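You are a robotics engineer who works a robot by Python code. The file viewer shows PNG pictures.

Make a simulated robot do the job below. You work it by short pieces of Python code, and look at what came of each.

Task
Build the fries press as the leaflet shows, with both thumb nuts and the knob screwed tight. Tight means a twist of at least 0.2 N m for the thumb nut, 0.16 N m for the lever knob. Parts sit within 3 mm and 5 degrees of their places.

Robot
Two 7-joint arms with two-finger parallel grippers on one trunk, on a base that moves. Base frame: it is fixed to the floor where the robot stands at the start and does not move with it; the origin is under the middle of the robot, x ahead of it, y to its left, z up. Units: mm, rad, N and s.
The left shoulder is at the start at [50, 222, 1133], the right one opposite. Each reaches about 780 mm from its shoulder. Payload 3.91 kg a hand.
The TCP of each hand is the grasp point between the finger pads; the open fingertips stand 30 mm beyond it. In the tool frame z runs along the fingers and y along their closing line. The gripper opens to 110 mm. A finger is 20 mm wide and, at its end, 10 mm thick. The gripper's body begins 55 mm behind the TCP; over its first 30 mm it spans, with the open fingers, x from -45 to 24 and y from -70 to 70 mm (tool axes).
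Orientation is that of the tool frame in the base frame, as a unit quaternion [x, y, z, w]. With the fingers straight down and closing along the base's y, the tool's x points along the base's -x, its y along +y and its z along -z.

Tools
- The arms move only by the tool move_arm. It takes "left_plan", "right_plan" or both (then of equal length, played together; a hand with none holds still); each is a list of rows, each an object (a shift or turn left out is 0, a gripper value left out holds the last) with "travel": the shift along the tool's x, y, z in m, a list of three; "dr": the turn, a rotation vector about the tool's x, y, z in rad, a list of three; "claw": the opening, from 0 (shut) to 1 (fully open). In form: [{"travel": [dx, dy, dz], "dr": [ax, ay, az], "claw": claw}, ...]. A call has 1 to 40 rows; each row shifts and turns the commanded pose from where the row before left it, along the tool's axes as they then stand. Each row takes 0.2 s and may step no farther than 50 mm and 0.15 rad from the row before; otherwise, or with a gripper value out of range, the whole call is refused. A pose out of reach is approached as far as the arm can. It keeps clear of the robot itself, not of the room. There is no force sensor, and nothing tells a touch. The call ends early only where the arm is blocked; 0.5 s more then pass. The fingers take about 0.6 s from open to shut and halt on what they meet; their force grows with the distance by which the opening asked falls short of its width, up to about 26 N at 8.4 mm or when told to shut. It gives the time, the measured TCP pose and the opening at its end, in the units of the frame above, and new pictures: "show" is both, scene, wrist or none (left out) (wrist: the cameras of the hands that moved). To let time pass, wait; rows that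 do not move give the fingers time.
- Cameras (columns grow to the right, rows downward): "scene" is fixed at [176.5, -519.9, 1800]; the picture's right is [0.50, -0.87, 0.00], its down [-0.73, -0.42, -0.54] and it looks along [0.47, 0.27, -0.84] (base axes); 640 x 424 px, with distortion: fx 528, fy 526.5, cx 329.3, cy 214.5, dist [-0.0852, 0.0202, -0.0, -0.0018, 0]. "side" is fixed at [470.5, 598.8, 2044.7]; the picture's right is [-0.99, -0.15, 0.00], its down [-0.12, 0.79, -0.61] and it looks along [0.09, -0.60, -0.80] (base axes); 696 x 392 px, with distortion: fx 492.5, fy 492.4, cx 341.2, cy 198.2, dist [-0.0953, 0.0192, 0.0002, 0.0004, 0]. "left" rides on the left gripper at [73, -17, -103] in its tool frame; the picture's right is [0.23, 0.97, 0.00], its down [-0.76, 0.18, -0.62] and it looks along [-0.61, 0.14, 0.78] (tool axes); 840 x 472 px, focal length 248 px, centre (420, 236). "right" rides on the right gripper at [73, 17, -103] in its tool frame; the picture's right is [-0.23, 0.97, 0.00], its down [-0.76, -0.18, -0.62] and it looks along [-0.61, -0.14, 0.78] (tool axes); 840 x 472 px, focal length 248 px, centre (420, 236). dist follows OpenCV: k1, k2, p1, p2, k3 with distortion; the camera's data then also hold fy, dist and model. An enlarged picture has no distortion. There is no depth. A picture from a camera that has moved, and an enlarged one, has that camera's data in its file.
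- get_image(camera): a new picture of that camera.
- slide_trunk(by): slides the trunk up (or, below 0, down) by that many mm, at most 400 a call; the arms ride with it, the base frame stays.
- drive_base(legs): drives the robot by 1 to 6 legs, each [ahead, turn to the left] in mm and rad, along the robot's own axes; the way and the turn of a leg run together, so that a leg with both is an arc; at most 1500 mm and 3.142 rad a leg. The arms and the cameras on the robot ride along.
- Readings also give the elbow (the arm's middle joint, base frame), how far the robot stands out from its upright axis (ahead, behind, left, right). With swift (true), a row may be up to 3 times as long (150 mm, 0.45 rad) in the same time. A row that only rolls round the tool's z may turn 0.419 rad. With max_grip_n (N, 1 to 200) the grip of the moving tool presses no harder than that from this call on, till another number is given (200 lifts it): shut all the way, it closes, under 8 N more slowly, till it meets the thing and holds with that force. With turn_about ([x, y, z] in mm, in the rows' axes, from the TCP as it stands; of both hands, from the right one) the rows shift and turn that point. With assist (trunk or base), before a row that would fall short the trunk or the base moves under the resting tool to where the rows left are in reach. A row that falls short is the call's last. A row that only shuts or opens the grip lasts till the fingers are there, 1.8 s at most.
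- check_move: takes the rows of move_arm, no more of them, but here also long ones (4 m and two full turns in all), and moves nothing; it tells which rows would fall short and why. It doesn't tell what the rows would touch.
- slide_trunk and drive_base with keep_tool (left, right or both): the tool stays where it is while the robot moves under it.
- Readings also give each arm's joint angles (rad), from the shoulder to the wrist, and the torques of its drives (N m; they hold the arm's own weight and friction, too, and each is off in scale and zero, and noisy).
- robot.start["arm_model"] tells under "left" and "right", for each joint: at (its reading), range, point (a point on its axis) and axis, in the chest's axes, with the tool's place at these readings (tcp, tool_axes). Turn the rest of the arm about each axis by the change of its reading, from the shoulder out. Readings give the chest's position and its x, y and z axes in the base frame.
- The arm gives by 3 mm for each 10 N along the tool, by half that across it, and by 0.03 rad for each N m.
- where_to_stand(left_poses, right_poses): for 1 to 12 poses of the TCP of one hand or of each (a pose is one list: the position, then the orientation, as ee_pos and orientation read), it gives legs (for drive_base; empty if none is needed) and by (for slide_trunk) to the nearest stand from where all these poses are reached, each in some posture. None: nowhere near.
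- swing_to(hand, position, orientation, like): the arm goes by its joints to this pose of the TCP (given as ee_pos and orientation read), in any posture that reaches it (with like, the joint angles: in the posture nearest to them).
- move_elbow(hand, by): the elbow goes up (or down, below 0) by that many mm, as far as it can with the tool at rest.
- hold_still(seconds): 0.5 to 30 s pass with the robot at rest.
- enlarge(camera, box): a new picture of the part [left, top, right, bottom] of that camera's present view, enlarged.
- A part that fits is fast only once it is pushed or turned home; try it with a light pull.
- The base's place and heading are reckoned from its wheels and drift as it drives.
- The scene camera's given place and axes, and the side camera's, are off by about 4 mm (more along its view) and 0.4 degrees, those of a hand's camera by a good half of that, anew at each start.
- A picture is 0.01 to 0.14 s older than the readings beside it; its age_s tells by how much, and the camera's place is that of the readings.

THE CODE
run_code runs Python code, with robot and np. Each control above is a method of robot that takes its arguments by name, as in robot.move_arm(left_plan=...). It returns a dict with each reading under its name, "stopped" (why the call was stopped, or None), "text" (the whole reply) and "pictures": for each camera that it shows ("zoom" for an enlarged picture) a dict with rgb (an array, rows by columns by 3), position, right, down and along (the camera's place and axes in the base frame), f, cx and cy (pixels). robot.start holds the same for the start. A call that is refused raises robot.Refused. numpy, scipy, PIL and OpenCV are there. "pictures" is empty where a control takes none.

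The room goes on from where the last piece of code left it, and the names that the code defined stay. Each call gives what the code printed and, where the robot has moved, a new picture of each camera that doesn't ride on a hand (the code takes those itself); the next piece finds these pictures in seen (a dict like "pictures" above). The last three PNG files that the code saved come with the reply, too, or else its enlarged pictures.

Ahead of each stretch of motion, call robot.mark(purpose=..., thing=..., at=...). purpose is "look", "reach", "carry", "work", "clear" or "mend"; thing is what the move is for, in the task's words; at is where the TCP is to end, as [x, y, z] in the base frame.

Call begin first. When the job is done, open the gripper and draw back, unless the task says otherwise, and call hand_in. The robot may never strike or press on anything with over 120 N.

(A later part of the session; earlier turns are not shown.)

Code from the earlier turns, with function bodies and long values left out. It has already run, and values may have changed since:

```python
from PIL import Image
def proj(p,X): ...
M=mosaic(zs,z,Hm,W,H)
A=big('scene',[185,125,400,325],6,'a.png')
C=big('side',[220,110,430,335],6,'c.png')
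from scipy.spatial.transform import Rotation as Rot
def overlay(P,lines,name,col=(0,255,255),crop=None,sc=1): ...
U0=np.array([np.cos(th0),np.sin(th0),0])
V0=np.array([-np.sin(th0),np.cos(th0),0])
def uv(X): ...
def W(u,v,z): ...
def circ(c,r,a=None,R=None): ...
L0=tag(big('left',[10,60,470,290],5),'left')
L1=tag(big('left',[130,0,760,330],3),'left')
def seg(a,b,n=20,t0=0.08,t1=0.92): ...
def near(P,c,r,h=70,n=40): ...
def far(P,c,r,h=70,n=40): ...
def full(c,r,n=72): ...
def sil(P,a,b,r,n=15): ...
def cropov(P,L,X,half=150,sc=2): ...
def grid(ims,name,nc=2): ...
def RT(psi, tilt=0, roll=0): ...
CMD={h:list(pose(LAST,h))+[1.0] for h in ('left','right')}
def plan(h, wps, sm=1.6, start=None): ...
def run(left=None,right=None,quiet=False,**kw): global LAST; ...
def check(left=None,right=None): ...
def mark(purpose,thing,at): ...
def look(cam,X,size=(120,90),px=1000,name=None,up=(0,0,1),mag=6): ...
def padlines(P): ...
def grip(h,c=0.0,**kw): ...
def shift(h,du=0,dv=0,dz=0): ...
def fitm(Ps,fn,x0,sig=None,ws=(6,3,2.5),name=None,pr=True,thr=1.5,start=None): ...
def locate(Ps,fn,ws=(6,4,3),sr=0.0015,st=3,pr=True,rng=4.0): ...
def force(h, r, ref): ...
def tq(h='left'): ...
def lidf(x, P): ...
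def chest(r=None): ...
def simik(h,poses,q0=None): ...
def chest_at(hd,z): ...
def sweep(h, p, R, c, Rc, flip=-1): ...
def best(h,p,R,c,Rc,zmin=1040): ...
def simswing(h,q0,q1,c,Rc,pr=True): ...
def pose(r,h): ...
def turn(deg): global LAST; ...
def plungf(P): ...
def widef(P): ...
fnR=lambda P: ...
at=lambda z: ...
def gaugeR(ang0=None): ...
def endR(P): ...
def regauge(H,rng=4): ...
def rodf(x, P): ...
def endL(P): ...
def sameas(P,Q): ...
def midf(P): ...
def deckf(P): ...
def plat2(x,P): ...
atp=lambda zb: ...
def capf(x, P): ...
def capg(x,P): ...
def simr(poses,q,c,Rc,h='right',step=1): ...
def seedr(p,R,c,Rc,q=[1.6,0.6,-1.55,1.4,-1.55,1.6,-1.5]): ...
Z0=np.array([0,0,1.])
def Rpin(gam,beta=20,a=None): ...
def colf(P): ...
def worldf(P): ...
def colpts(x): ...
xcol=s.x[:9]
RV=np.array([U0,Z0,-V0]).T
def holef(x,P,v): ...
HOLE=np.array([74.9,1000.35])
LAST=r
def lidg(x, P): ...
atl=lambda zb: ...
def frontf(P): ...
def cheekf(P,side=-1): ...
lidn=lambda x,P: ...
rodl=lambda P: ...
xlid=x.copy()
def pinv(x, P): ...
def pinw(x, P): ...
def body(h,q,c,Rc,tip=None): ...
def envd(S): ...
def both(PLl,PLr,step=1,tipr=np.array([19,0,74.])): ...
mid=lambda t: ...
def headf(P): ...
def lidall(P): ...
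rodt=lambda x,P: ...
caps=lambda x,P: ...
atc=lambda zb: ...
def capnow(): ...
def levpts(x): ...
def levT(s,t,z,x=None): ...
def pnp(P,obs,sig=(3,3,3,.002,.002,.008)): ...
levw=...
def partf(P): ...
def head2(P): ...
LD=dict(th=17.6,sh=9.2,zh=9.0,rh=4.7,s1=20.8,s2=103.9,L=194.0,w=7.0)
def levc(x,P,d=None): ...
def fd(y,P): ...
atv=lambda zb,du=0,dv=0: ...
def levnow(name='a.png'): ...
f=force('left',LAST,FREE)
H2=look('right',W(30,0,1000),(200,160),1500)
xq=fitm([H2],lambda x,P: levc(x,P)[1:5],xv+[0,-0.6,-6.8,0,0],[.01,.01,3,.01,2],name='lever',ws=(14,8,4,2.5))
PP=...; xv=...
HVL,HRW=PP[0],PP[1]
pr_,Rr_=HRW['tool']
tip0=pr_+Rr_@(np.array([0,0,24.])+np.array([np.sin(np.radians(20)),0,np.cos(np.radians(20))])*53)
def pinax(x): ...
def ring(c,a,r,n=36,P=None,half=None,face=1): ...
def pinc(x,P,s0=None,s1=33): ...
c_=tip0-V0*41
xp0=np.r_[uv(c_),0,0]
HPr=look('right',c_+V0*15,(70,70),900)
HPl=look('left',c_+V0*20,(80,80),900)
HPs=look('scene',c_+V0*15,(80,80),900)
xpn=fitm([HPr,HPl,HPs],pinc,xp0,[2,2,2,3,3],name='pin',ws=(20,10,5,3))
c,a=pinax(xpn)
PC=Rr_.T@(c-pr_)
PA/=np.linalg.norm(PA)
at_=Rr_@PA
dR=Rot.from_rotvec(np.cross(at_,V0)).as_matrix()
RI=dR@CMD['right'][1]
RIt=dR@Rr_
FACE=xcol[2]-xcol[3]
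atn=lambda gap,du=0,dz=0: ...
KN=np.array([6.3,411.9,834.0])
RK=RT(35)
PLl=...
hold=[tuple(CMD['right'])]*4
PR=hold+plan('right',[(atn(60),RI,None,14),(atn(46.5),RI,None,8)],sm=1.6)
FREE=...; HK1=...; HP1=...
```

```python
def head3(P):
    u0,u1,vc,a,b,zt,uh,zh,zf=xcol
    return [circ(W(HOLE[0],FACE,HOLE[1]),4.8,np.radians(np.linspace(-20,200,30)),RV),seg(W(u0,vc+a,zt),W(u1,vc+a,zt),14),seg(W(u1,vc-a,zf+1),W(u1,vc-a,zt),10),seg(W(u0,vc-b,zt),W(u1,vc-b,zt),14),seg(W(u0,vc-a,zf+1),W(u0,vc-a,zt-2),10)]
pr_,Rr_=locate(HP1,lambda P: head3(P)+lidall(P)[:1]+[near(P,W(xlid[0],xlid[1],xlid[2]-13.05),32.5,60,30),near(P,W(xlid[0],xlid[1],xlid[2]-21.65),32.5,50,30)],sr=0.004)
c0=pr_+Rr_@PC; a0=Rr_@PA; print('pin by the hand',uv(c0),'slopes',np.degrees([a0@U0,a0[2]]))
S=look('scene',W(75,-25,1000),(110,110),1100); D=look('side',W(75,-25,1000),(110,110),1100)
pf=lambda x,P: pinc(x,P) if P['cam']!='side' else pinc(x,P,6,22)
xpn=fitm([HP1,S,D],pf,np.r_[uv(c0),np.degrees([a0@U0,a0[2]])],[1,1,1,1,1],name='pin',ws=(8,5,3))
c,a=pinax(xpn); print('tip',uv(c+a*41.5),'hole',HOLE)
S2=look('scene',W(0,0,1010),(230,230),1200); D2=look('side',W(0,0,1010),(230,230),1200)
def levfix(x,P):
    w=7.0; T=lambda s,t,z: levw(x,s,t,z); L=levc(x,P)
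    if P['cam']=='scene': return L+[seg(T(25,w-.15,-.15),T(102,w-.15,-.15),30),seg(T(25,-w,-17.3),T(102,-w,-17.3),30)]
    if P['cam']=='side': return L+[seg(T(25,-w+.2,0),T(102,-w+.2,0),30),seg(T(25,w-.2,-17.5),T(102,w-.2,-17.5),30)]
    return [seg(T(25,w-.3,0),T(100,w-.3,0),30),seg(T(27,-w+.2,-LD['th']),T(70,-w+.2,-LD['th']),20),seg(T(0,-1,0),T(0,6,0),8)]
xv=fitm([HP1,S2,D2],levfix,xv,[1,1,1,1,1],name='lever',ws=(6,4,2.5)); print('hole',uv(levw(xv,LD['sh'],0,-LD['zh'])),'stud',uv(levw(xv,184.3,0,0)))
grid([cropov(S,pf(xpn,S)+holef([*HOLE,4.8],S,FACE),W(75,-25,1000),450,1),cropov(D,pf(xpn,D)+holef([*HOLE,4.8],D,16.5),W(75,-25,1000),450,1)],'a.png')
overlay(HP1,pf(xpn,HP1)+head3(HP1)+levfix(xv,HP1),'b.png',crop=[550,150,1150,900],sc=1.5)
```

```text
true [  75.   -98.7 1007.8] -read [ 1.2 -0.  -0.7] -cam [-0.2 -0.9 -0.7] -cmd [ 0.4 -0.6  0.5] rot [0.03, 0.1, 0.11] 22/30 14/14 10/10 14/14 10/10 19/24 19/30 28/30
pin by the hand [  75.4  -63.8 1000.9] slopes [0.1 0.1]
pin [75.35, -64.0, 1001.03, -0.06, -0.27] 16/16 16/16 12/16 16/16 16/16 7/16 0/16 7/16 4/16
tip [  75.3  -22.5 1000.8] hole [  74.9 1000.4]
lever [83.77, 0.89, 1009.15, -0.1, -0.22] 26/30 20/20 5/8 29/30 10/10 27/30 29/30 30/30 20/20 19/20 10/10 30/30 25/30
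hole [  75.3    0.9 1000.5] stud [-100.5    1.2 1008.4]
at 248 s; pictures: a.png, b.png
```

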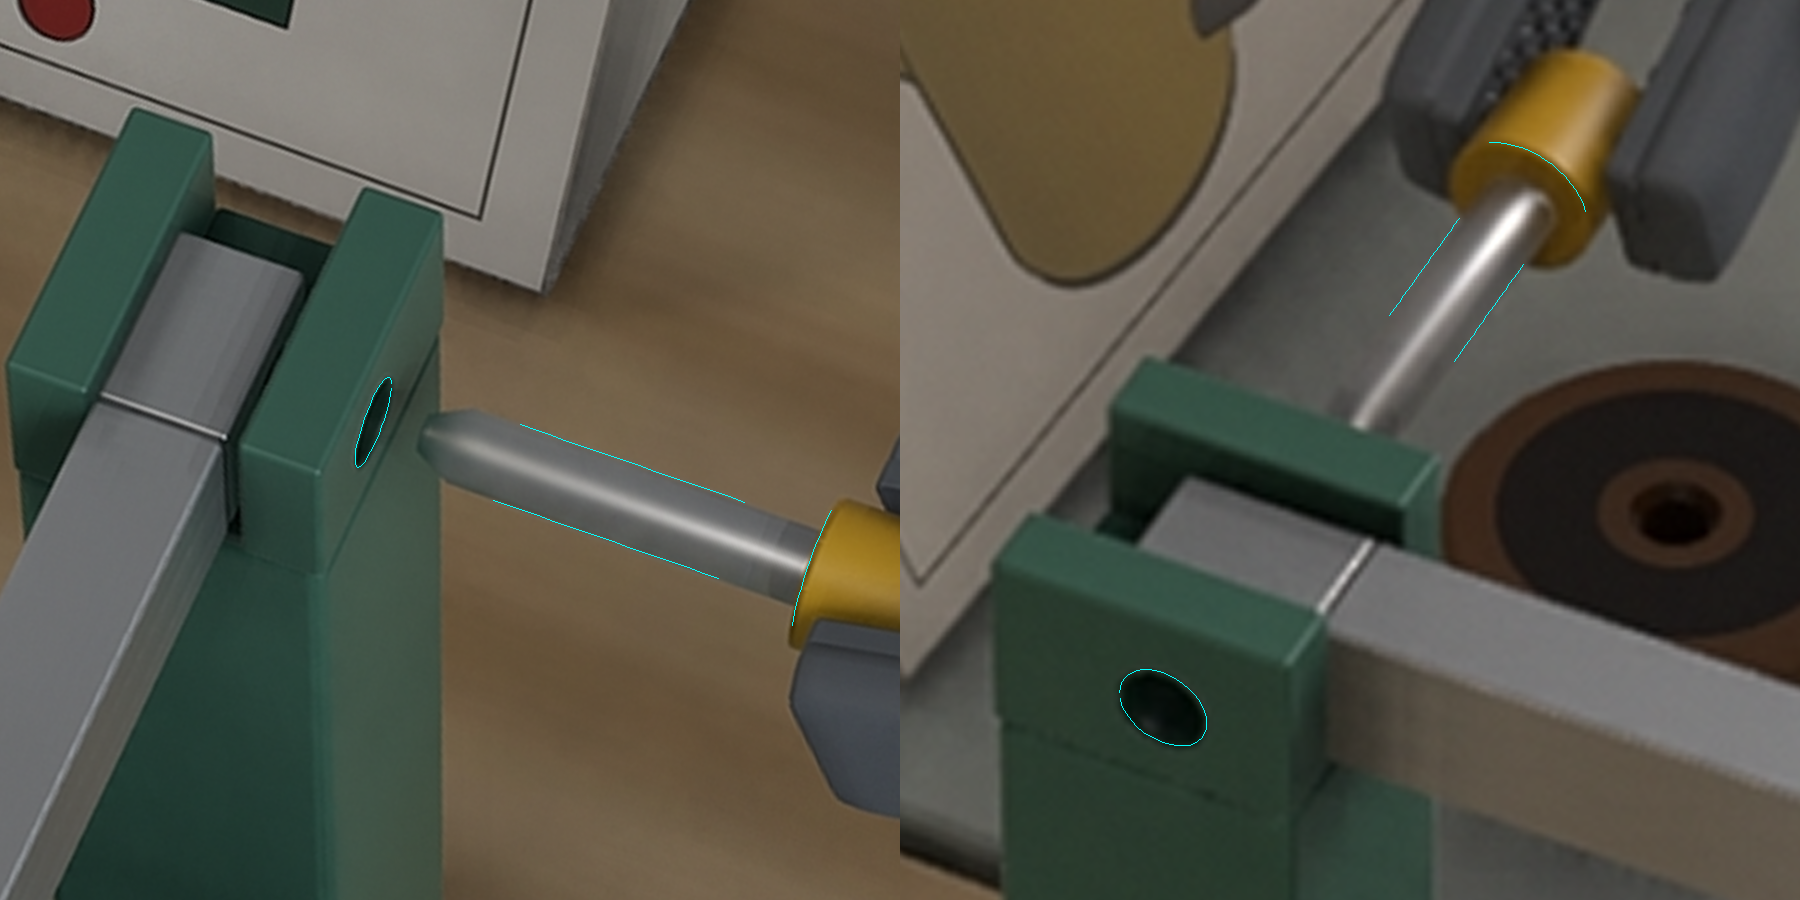

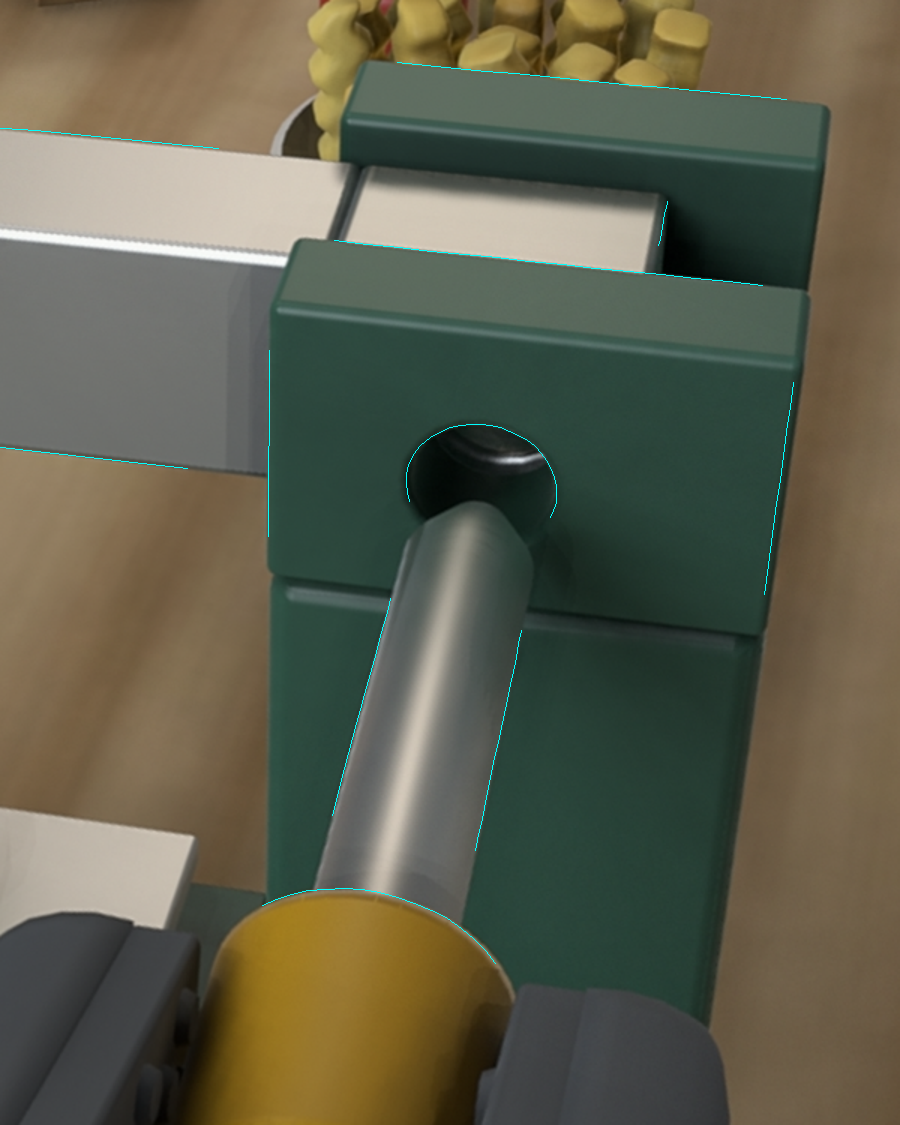

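```python
CMD['right'][0]=c-RIt@PC
mark('work','pin',atn(0))
run(right=plan('right',[(atn(43,0.1),None,None,4),(atn(27,0.1),None,None,7)],sm=1.2)); f=force('right',LAST,FREE); print('force u,v,z',f@U0,f@V0,f[2])
if abs(f@V0)<6:
    run(right=plan('right',[(atn(4,0.1),None,None,7),(atn(0,0.1),None,None,4)],sm=1.2)); f=force('right',LAST,FREE); print('force u,v,z',f@U0,f@V0,f[2])
def pinnow():
    H=look('right',W(60,-20,995),(130,110),1400)
    pr_,Rr_=locate(H,lambda P: head3(P)[1:]+lidall(P)[:1]+[near(P,W(xlid[0],xlid[1],xlid[2]-13.05),32.5,60,30)],sr=0.004); print('head underside by the hand',uv(pr_+Rr_@PC),'face',FACE)
    S=look('scene',W(75,-5,1000),(90,90),900); D=look('side',W(75,-5,1000),(90,90),900)
    grid([cropov(P,holef([*HOLE,8],P,FACE),W(75,-5,1000),450,1) for P in (S,D)],'a.png'); Image.fromarray(H['rgb']).save('b.png'); return H,S,D
PP=pinnow()
```

```text
right t 249.2 at [  73.6  -77.  1007.4] err [-1.1  1.6  0.1] rot [0.15, -0.11, -0.04] gap 14.7 q [0.99, 1.04, -0.99, 1.54, -0.67, 1.19, -1.36] elb [-201. -358. 1058.] tq7 0.0
  base [224.1, -210.6, -0.294] chest [224.4, -209.9, 1141.4] stopped None
force u,v,z 0.3415410904184225 -1.182090080670859 0.090442945376445
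right t 250.8 at [  72.6  -51.5 1006.8] err [-2.1  0.1 -0.5] rot [0.23, -0.17, 0.05] gap 14.7 q [1.0, 1.0, -1.0, 1.58, -0.71, 1.13, -1.32] elb [-190. -349. 1054.] tq7 -0.06
  base [224.1, -210.6, -0.294] chest [224.2, -209.9, 1141.4] stopped None
force u,v,z 0.962233109581024 -3.079964813637223 3.1493417874801706
true [  73.4  -52.  1006.8] -read [ 0.7 -0.5  0. ] -cam [-0.5 -1.2 -2.2] -cmd [-1.4 -0.4 -0.5] rot [-0.04, -0.09, 0.02] 13/14 10/10 14/14 1/10 18/24 14/30
head underside by the hand [  73.8  -17.1 1000. ] face -16.752984425871333
at 251 s; pictures: scene, side, a.png, b.png
```

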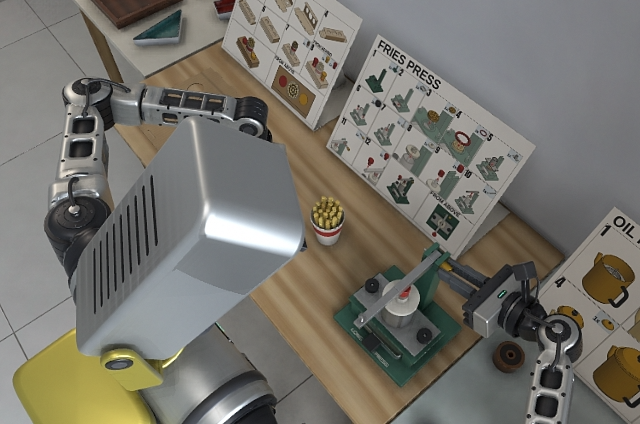

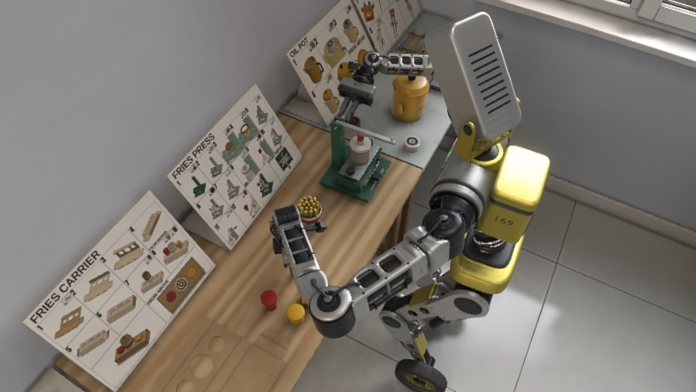

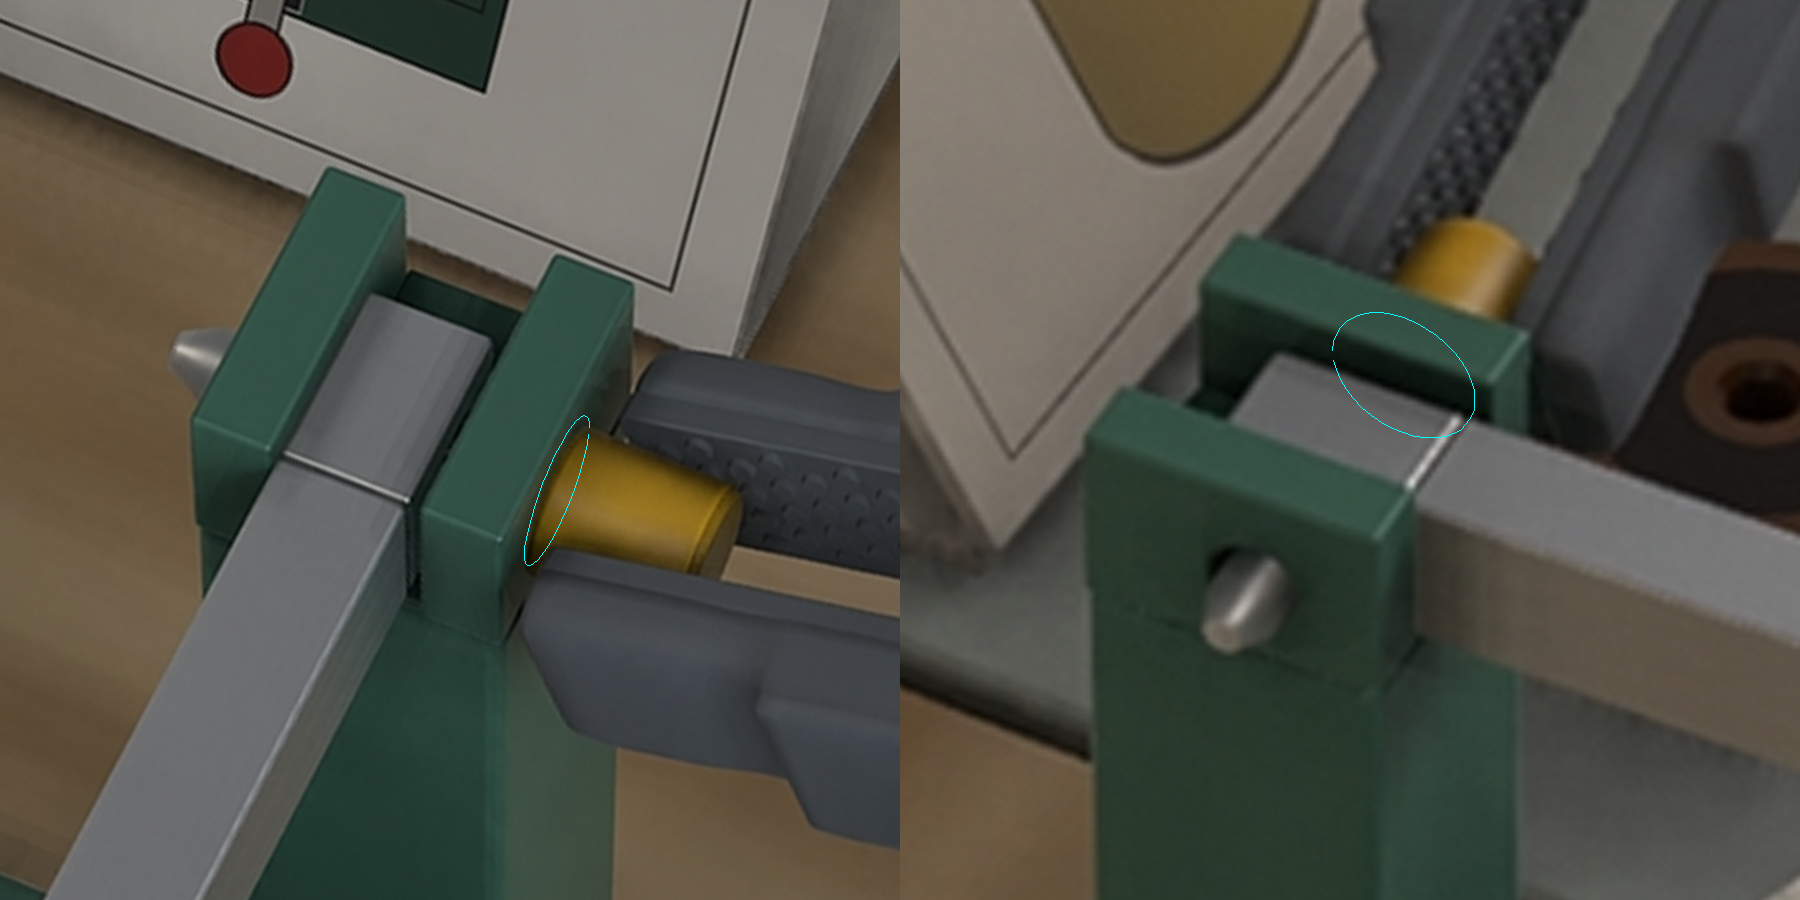

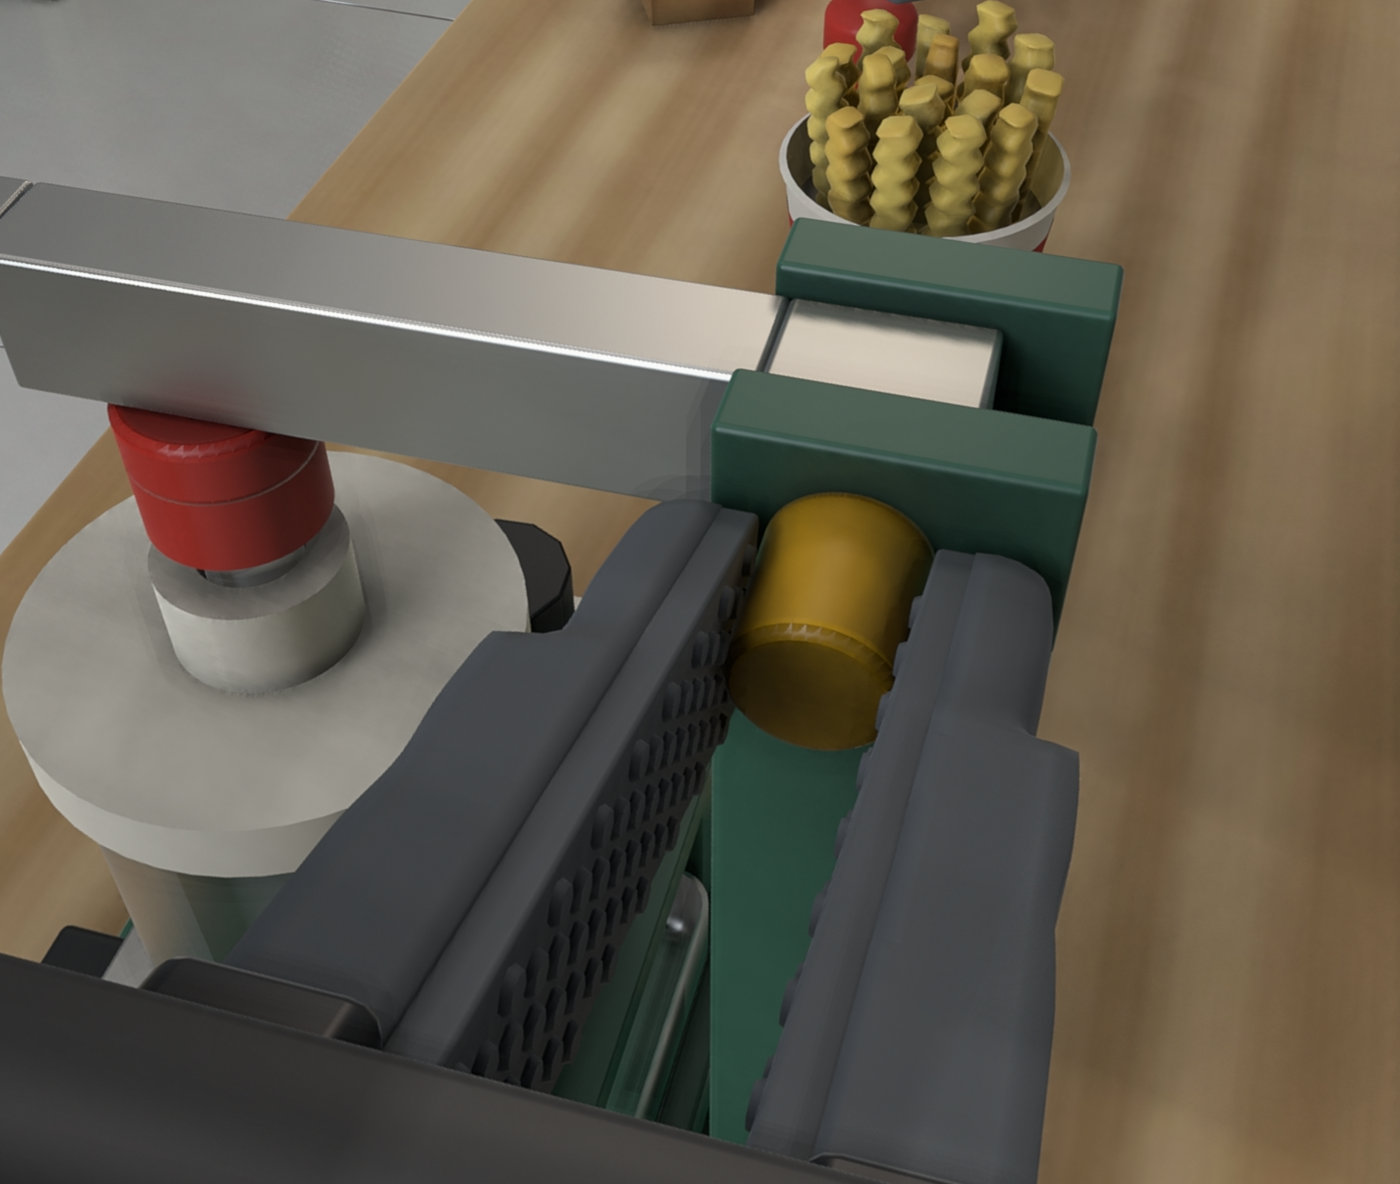

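```python
run(right=plan('right',[(atn(-2.2,1.0,0.4),None,None,3)],sm=1.0)); f=force('right',LAST,FREE); print('force u,v,z',f@U0,f@V0,f[2])
PP=pinnow()
# knob: head radius, top and bottom of the head's cylinder
D=look('side',W(KN[0],KN[1],820),(70,70),700)
Image.fromarray(D['rgb']).save('c.png')
```

```text
right t 251.4 at [  72.9  -51.4 1006.9] err [-2.7 -2.  -0.8] rot [-0.03, 0.07, 0.18] gap 14.7 q [1.0, 1.0, -1.0, 1.57, -0.71, 1.13, -1.31] elb [-188. -349. 1056.] tq7 -0.02
  base [224.0, -210.7, -0.294] chest [223.9, -210.2, 1141.4] stopped None
force u,v,z -1.1735733393112318 -8.58148919058853 2.07001270275738
true [  73.6  -51.8 1007. ] -read [ 0.6 -0.5  0.1] -cam [ 0.9 -1.2 -2.3] -cmd [-2.1 -2.4 -0.7] rot [-0.02, -0.09, 0.02] 13/14 10/10 14/14 1/10 18/24 15/30
head underside by the hand [  73.9  -17.  1000. ] face -16.752984425871333
at 251 s; pictures: scene, side, a.png, b.png, c.png
```

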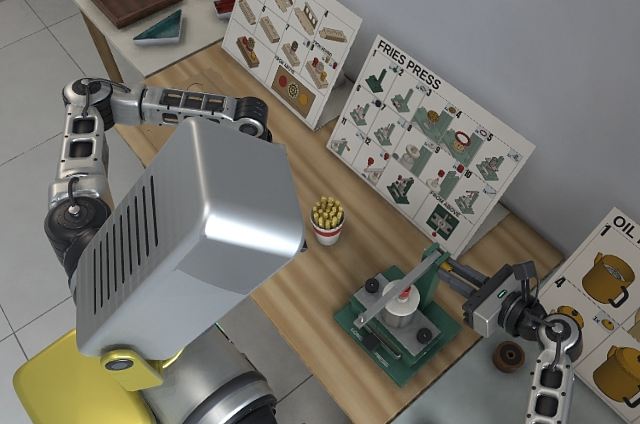

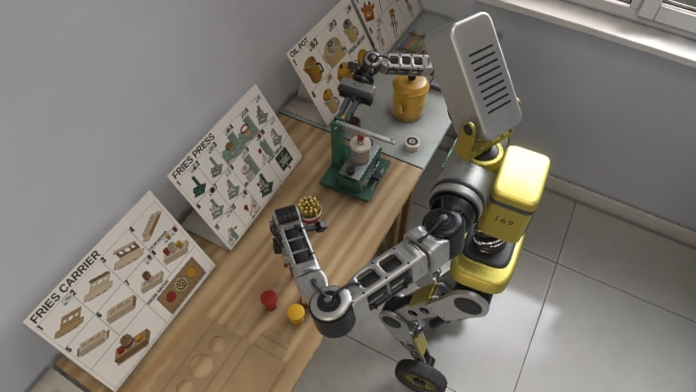

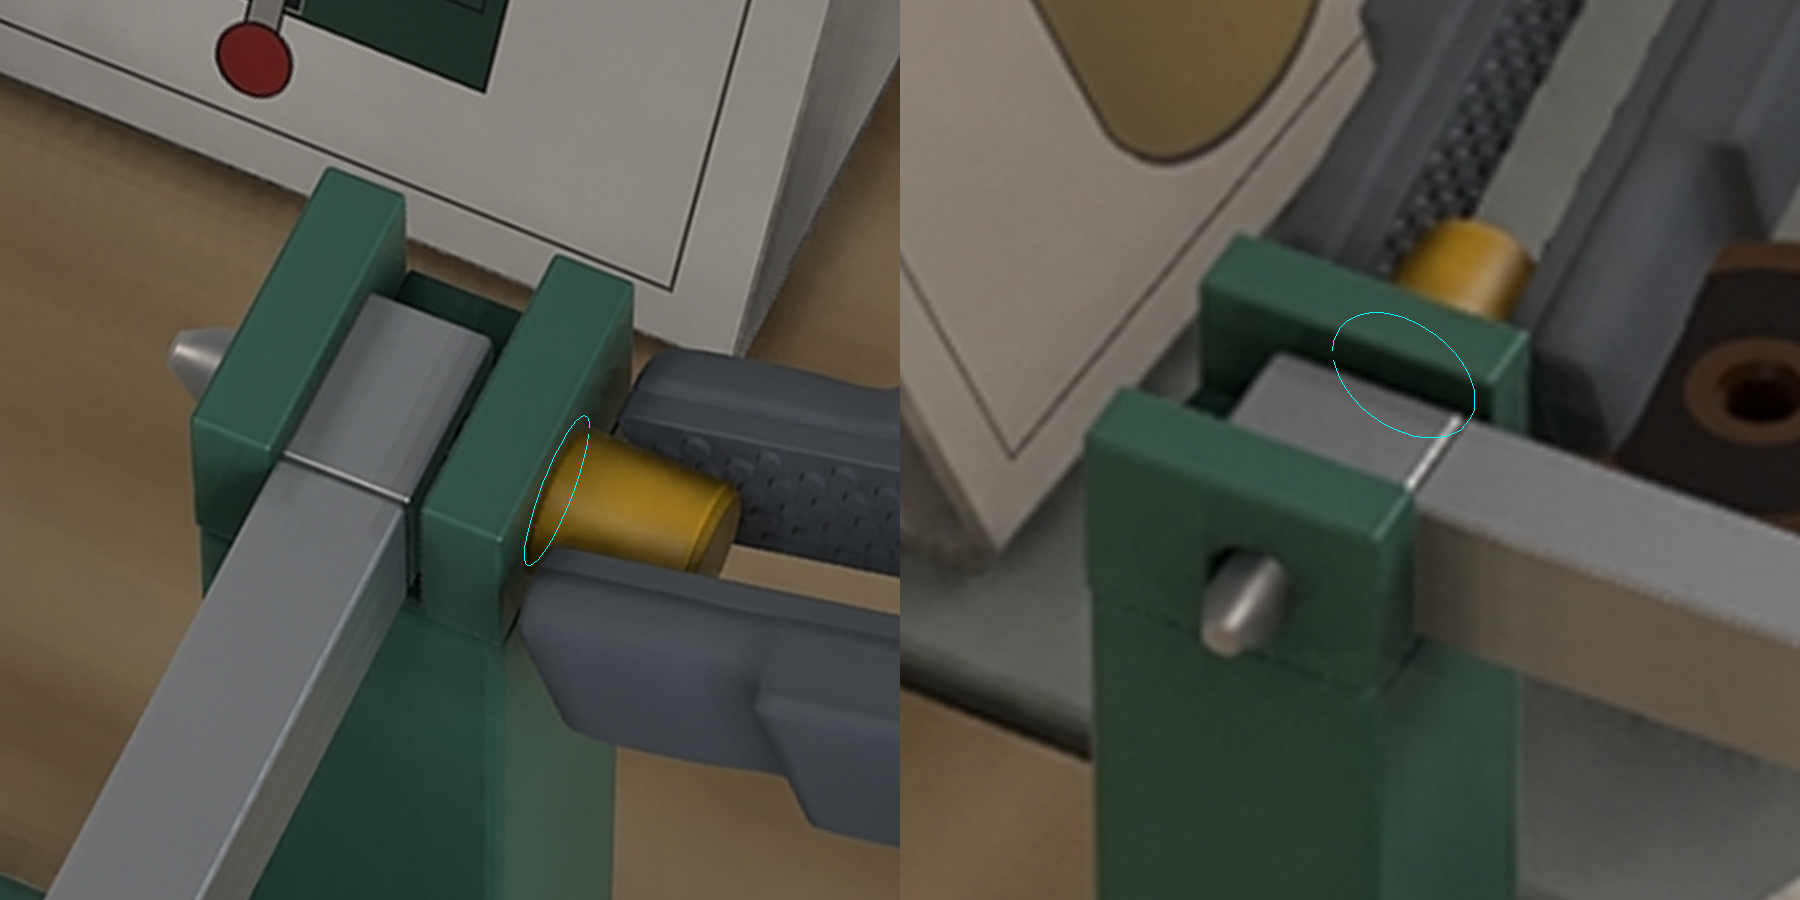

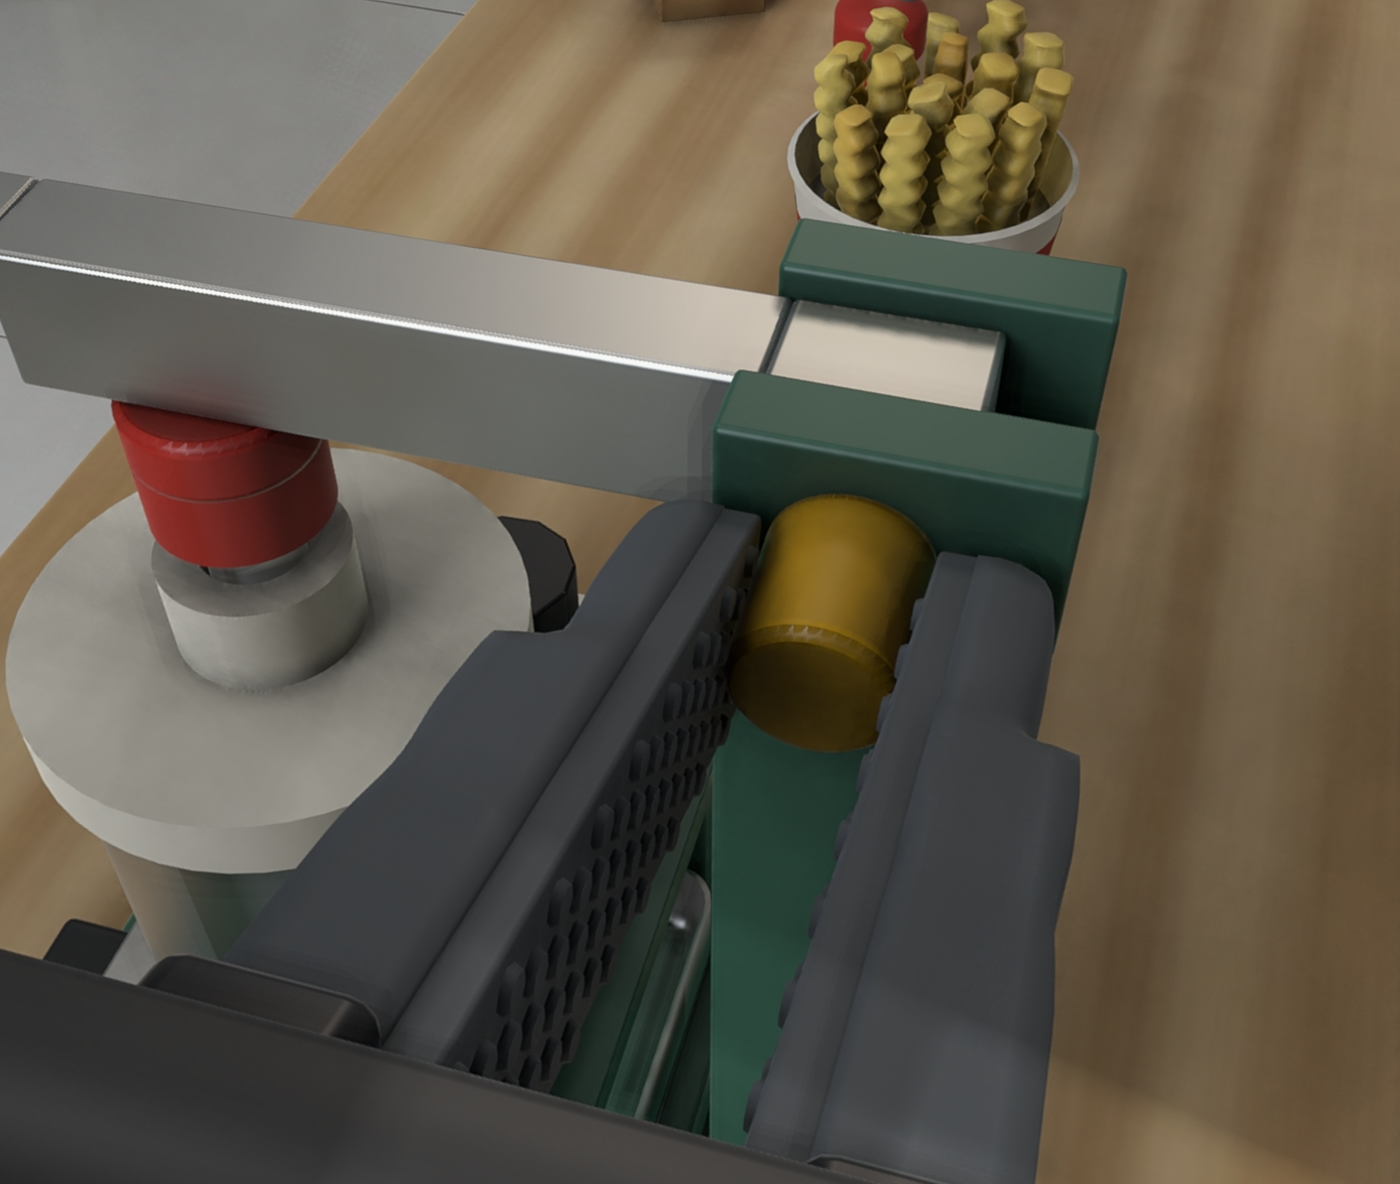

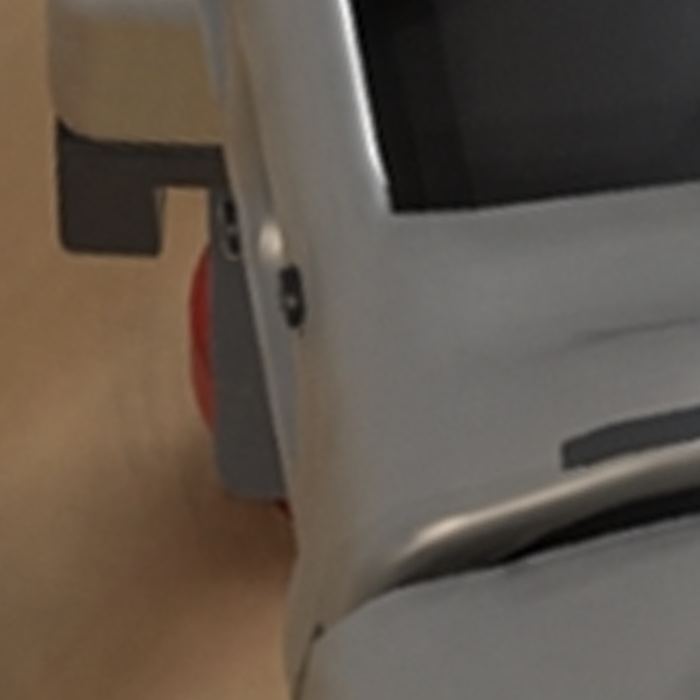

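```python
def kprof(P,x=KN):
    return [full(W(x[0],x[1],z),15.5) for z in (818,830)]+[full(W(x[0],x[1],798.3),8.7)]
ims=[]
for nm in ('A','B','C','L0','L1','R0_','R1','HK1'):
    P=globals()[nm]; q=proj(P,W(KN[0],KN[1],818)[None])[0]; Hh,Ww=P['rgb'].shape[:2]
    d=np.linalg.norm(P['position']-W(*KN)); s=np.linalg.norm(proj(P,W(KN[0],KN[1],818)[None]+np.array(P['right'])*10)[0]-q)/10
    print(nm,q.round(),(Ww,Hh),round(s,2),'elev',round(np.degrees(np.arcsin((P['position'][2]-818)/d))))
    if 0<q[0]<Ww and 0<q[1]<Hh:
        half=int(30*s); im=Image.fromarray(cropov(P,kprof(P),W(KN[0],KN[1],818),half,500/(2*half))).resize((500,500)); ims.append(np.array(im))
ims.append(np.array(Image.fromarray(M[1040:1180,480:620]).resize((500,500),Image.BICUBIC)))
while len(ims)%3: ims.append(np.zeros((500,500,3),np.uint8))
grid(ims,'a.png',3)
```

```text
A [478. 419.] (1290, 1200) 2.65 elev 55
Traceback (most recent call last):
  File "code144", line 5, in <module>
    P=globals()[nm]; q=proj(P,W(KN[0],KN[1],818)[None])[0]; Hh,Ww=P['rgb'].shape[:2]
                       ~~~~^^^^^^^^^^^^^^^^^^^^^^^^^^^^
  File "code2", line 7, in proj
    X=np.asarray(X,float)-np.array(p['position'])
                                   ~^^^^^^^^^^^^
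IndexError: only integers, slices (`:`), ellipsis (`...`), numpy.newaxis (`None`) and integer or boolean arrays are valid indices
at 251 s; pictures: none, as the robot has not moved
```

```python
ims=[]
for nm in ('A','C','L0','L1','R0_','R1','DLV','HK1'):
    P=globals().get(nm)
    if not isinstance(P,dict) or 'rgb' not in P: continue
    q=proj(P,W(KN[0],KN[1],818)[None])[0]; Hh,Ww=P['rgb'].shape[:2]
    d=np.linalg.norm(P['position']-W(*KN)); s=np.linalg.norm(proj(P,W(KN[0],KN[1],818)[None]+np.array(P['right'])*10)[0]-q)/10
    print(nm,q.round(),(Ww,Hh),round(s,2),'elev',round(np.degrees(np.arcsin((P['position'][2]-818)/d))))
    if 0<q[0]<Ww and 0<q[1]<Hh:
        half=int(30*s); im=Image.fromarray(cropov(P,kprof(P),W(KN[0],KN[1],818),half,500/(2*half))).resize((500,500)); ims.append(np.array(im))
ims.append(np.array(Image.fromarray(M[1040:1180,480:620]).resize((500,500),Image.BICUBIC)))
while len(ims)%3: ims.append(np.zeros((500,500,3),np.uint8))
grid(ims,'a.png',3)
```

```text
A [478. 419.] (1290, 1200) 2.65 elev 55
C [450. 960.] (1260, 1350) 2.12 elev 61
L0 [1798.  956.] (2300, 1150) 2.31 elev 48
L1 [1296.  507.] (1890, 990) 1.76 elev 55
R0_ [1399.  490.] (1900, 650) 2.07 elev 40
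R1 [1675.  203.] (1785, 1015) 2.2 elev 36
DLV [ -56. 1442.] (1400, 1400) 6.2 elev 61
HK1 [650. 579.] (1300, 1100) 9.65 elev 81
at 251 s; pictures: a.png
```

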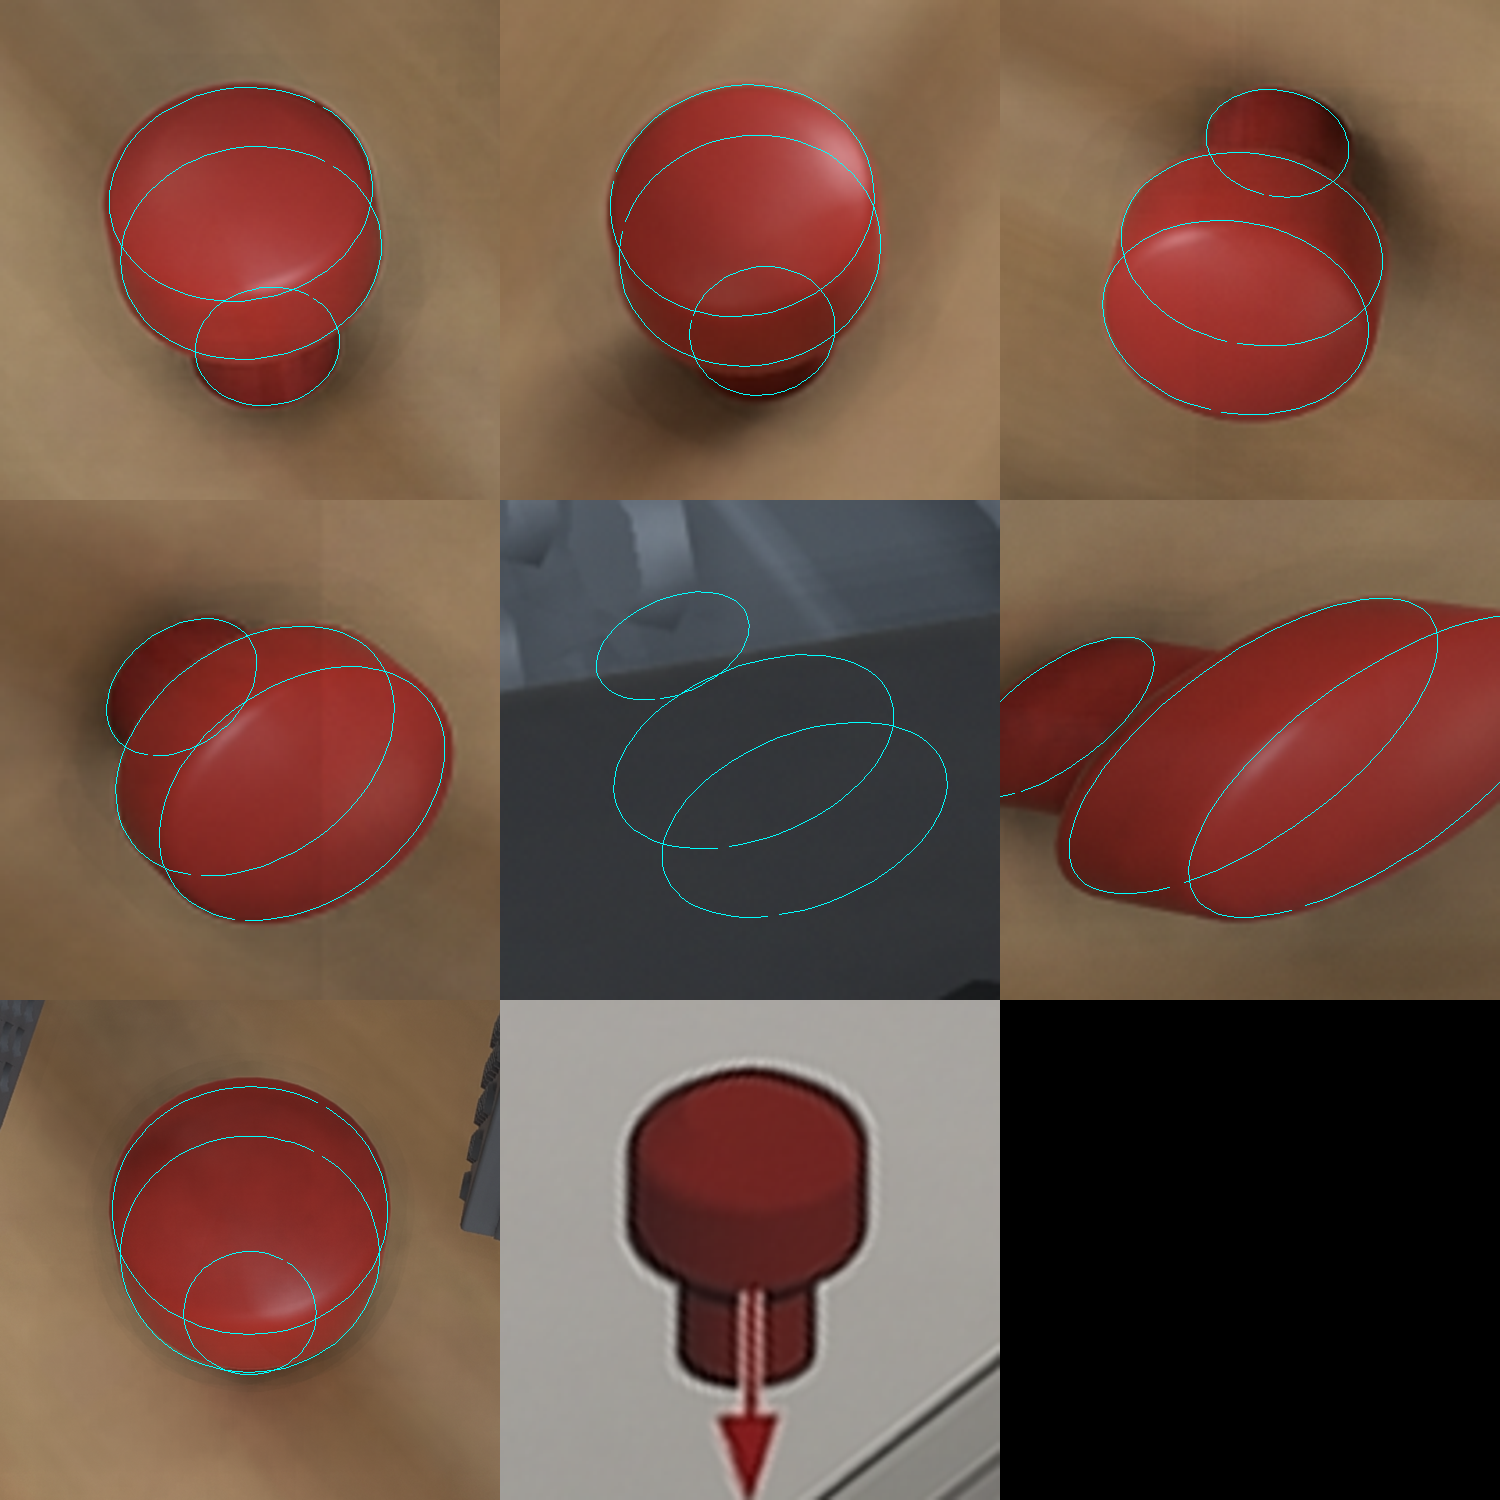

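```python
def knobf(x,P): # u,v,z of the stem's foot
    c=lambda dz: W(x[0],x[1],x[2]+dz)
    return [far(P,c(32.6),15.7,80,30),near(P,c(19.5),15.7,80,30)]
xkn=fitm([A,C,L0,L1],lambda x,P: knobf([x[0],x[1],798.3],P)+[near(P,W(x[0],x[1],798.5),8.8,50,14)],KN[:2],[2,2],name='knob',ws=(4,3))
p,R=locate(HK1,lambda P: knobf([*xkn,798.3],P),st=1.5,rng=3); 
CMD['left'][0]=CMD['left'][0]+(p-HK1['cmd'][0])
gk=W(xkn[0],xkn[1],846.3)
mark('clear','pin',W(72,-165,1035))
run(right=[(atn(-0.3,0,0),RI,0.0),(atn(-0.3,0,0),RI,0.26)],quiet=True)
PR=plan('right',[(atn(28),RI,0.3,14),(W(72,-165,1035),RI,0.6,30)],sm=1.5)
PLl=plan('left',[(gk+[0,0,18],None,0.40,12),(gk+[0,0,0.4],None,0.38,8)],sm=1.4)
mark('reach','lever knob',gk)
run(left=PLl,right=PR); grip('left',0.0)
H=look('left',W(xkn[0],xkn[1],822),(100,90),1000); HK2=H; p,R=H['tool']
def knobg(x,P):
    c=lambda dz: W(x[0],x[1],x[2]+dz)
    return [far(P,c(32.6),15.7,40,20),near(P,c(19.5),15.7,45,24)]
x=fitm([H],knobg,[*xkn,798.3],[2,2,1],name='knob',ws=(12,6,3)); KT=R.T@(W(*x)-p); print('foot in tool',KT)
overlay(H,knobg(x,H)+padlines(H)+[near(H,W(*x),8.8,60)],'a.png')
S2=look('scene',W(0,0,1010),(230,230),1200); D2=look('side',W(0,0,1010),(230,230),1200); H=look('right',W(-10,0,1000),(230,130),1600); HRW=H
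Image.fromarray(H['rgb']).save('b.png')
```

```text
knob [5.92, 412.08] 30/30 30/30 14/14 26/30 29/30 13/14 30/30 30/30 14/14 30/30 30/30 14/14
true [  6.4 413.1 881.1] -read [-0.8 -0.3  0.2] -cam [-0.7 -1.8  0.4] -cmd [ 0.1  1.2 -2.9] rot [-0.0, 0.0, -0.0] 30/30 26/30
left t 254.5 at [  5.4 412.4 848.1] err [-0.6  0.4  1.4] rot [0.02, -0.11, -0.25] gap 42.6 q [1.34, 1.11, -1.64, 1.87, 1.39, -1.34, 1.38] elb [-208.  593. 1106.] tq7 -0.12
right t 254.5 at [  71.  -162.  1037.5] err [-1.   3.   2.5] rot [-0.05, 0.06, 0.06] gap 66.4 q [1.01, 1.13, -0.91, 1.38, -0.61, 1.44, -1.42] elb [-219. -370. 1077.] tq7 -0.1
  base [224.1, -210.6, -0.294] chest [224.5, -209.8, 1141.4] stopped None
left t 255.3 at [  5.4 412.4 848. ] err [-0.6  0.4  1.3] rot [0.02, -0.11, -0.25] gap 30.8 q [1.34, 1.11, -1.64, 1.87, 1.39, -1.34, 1.38] elb [-208.  593. 1106.] tq7 0.03
  base [224.1, -210.6, -0.294] chest [224.4, -209.8, 1141.4] stopped None
knob [7.09, 411.11, 798.33] 2/20 8/24
foot in tool [-0.6 -2.1 49.7]
at 255 s; pictures: scene, side, a.png, b.png
```

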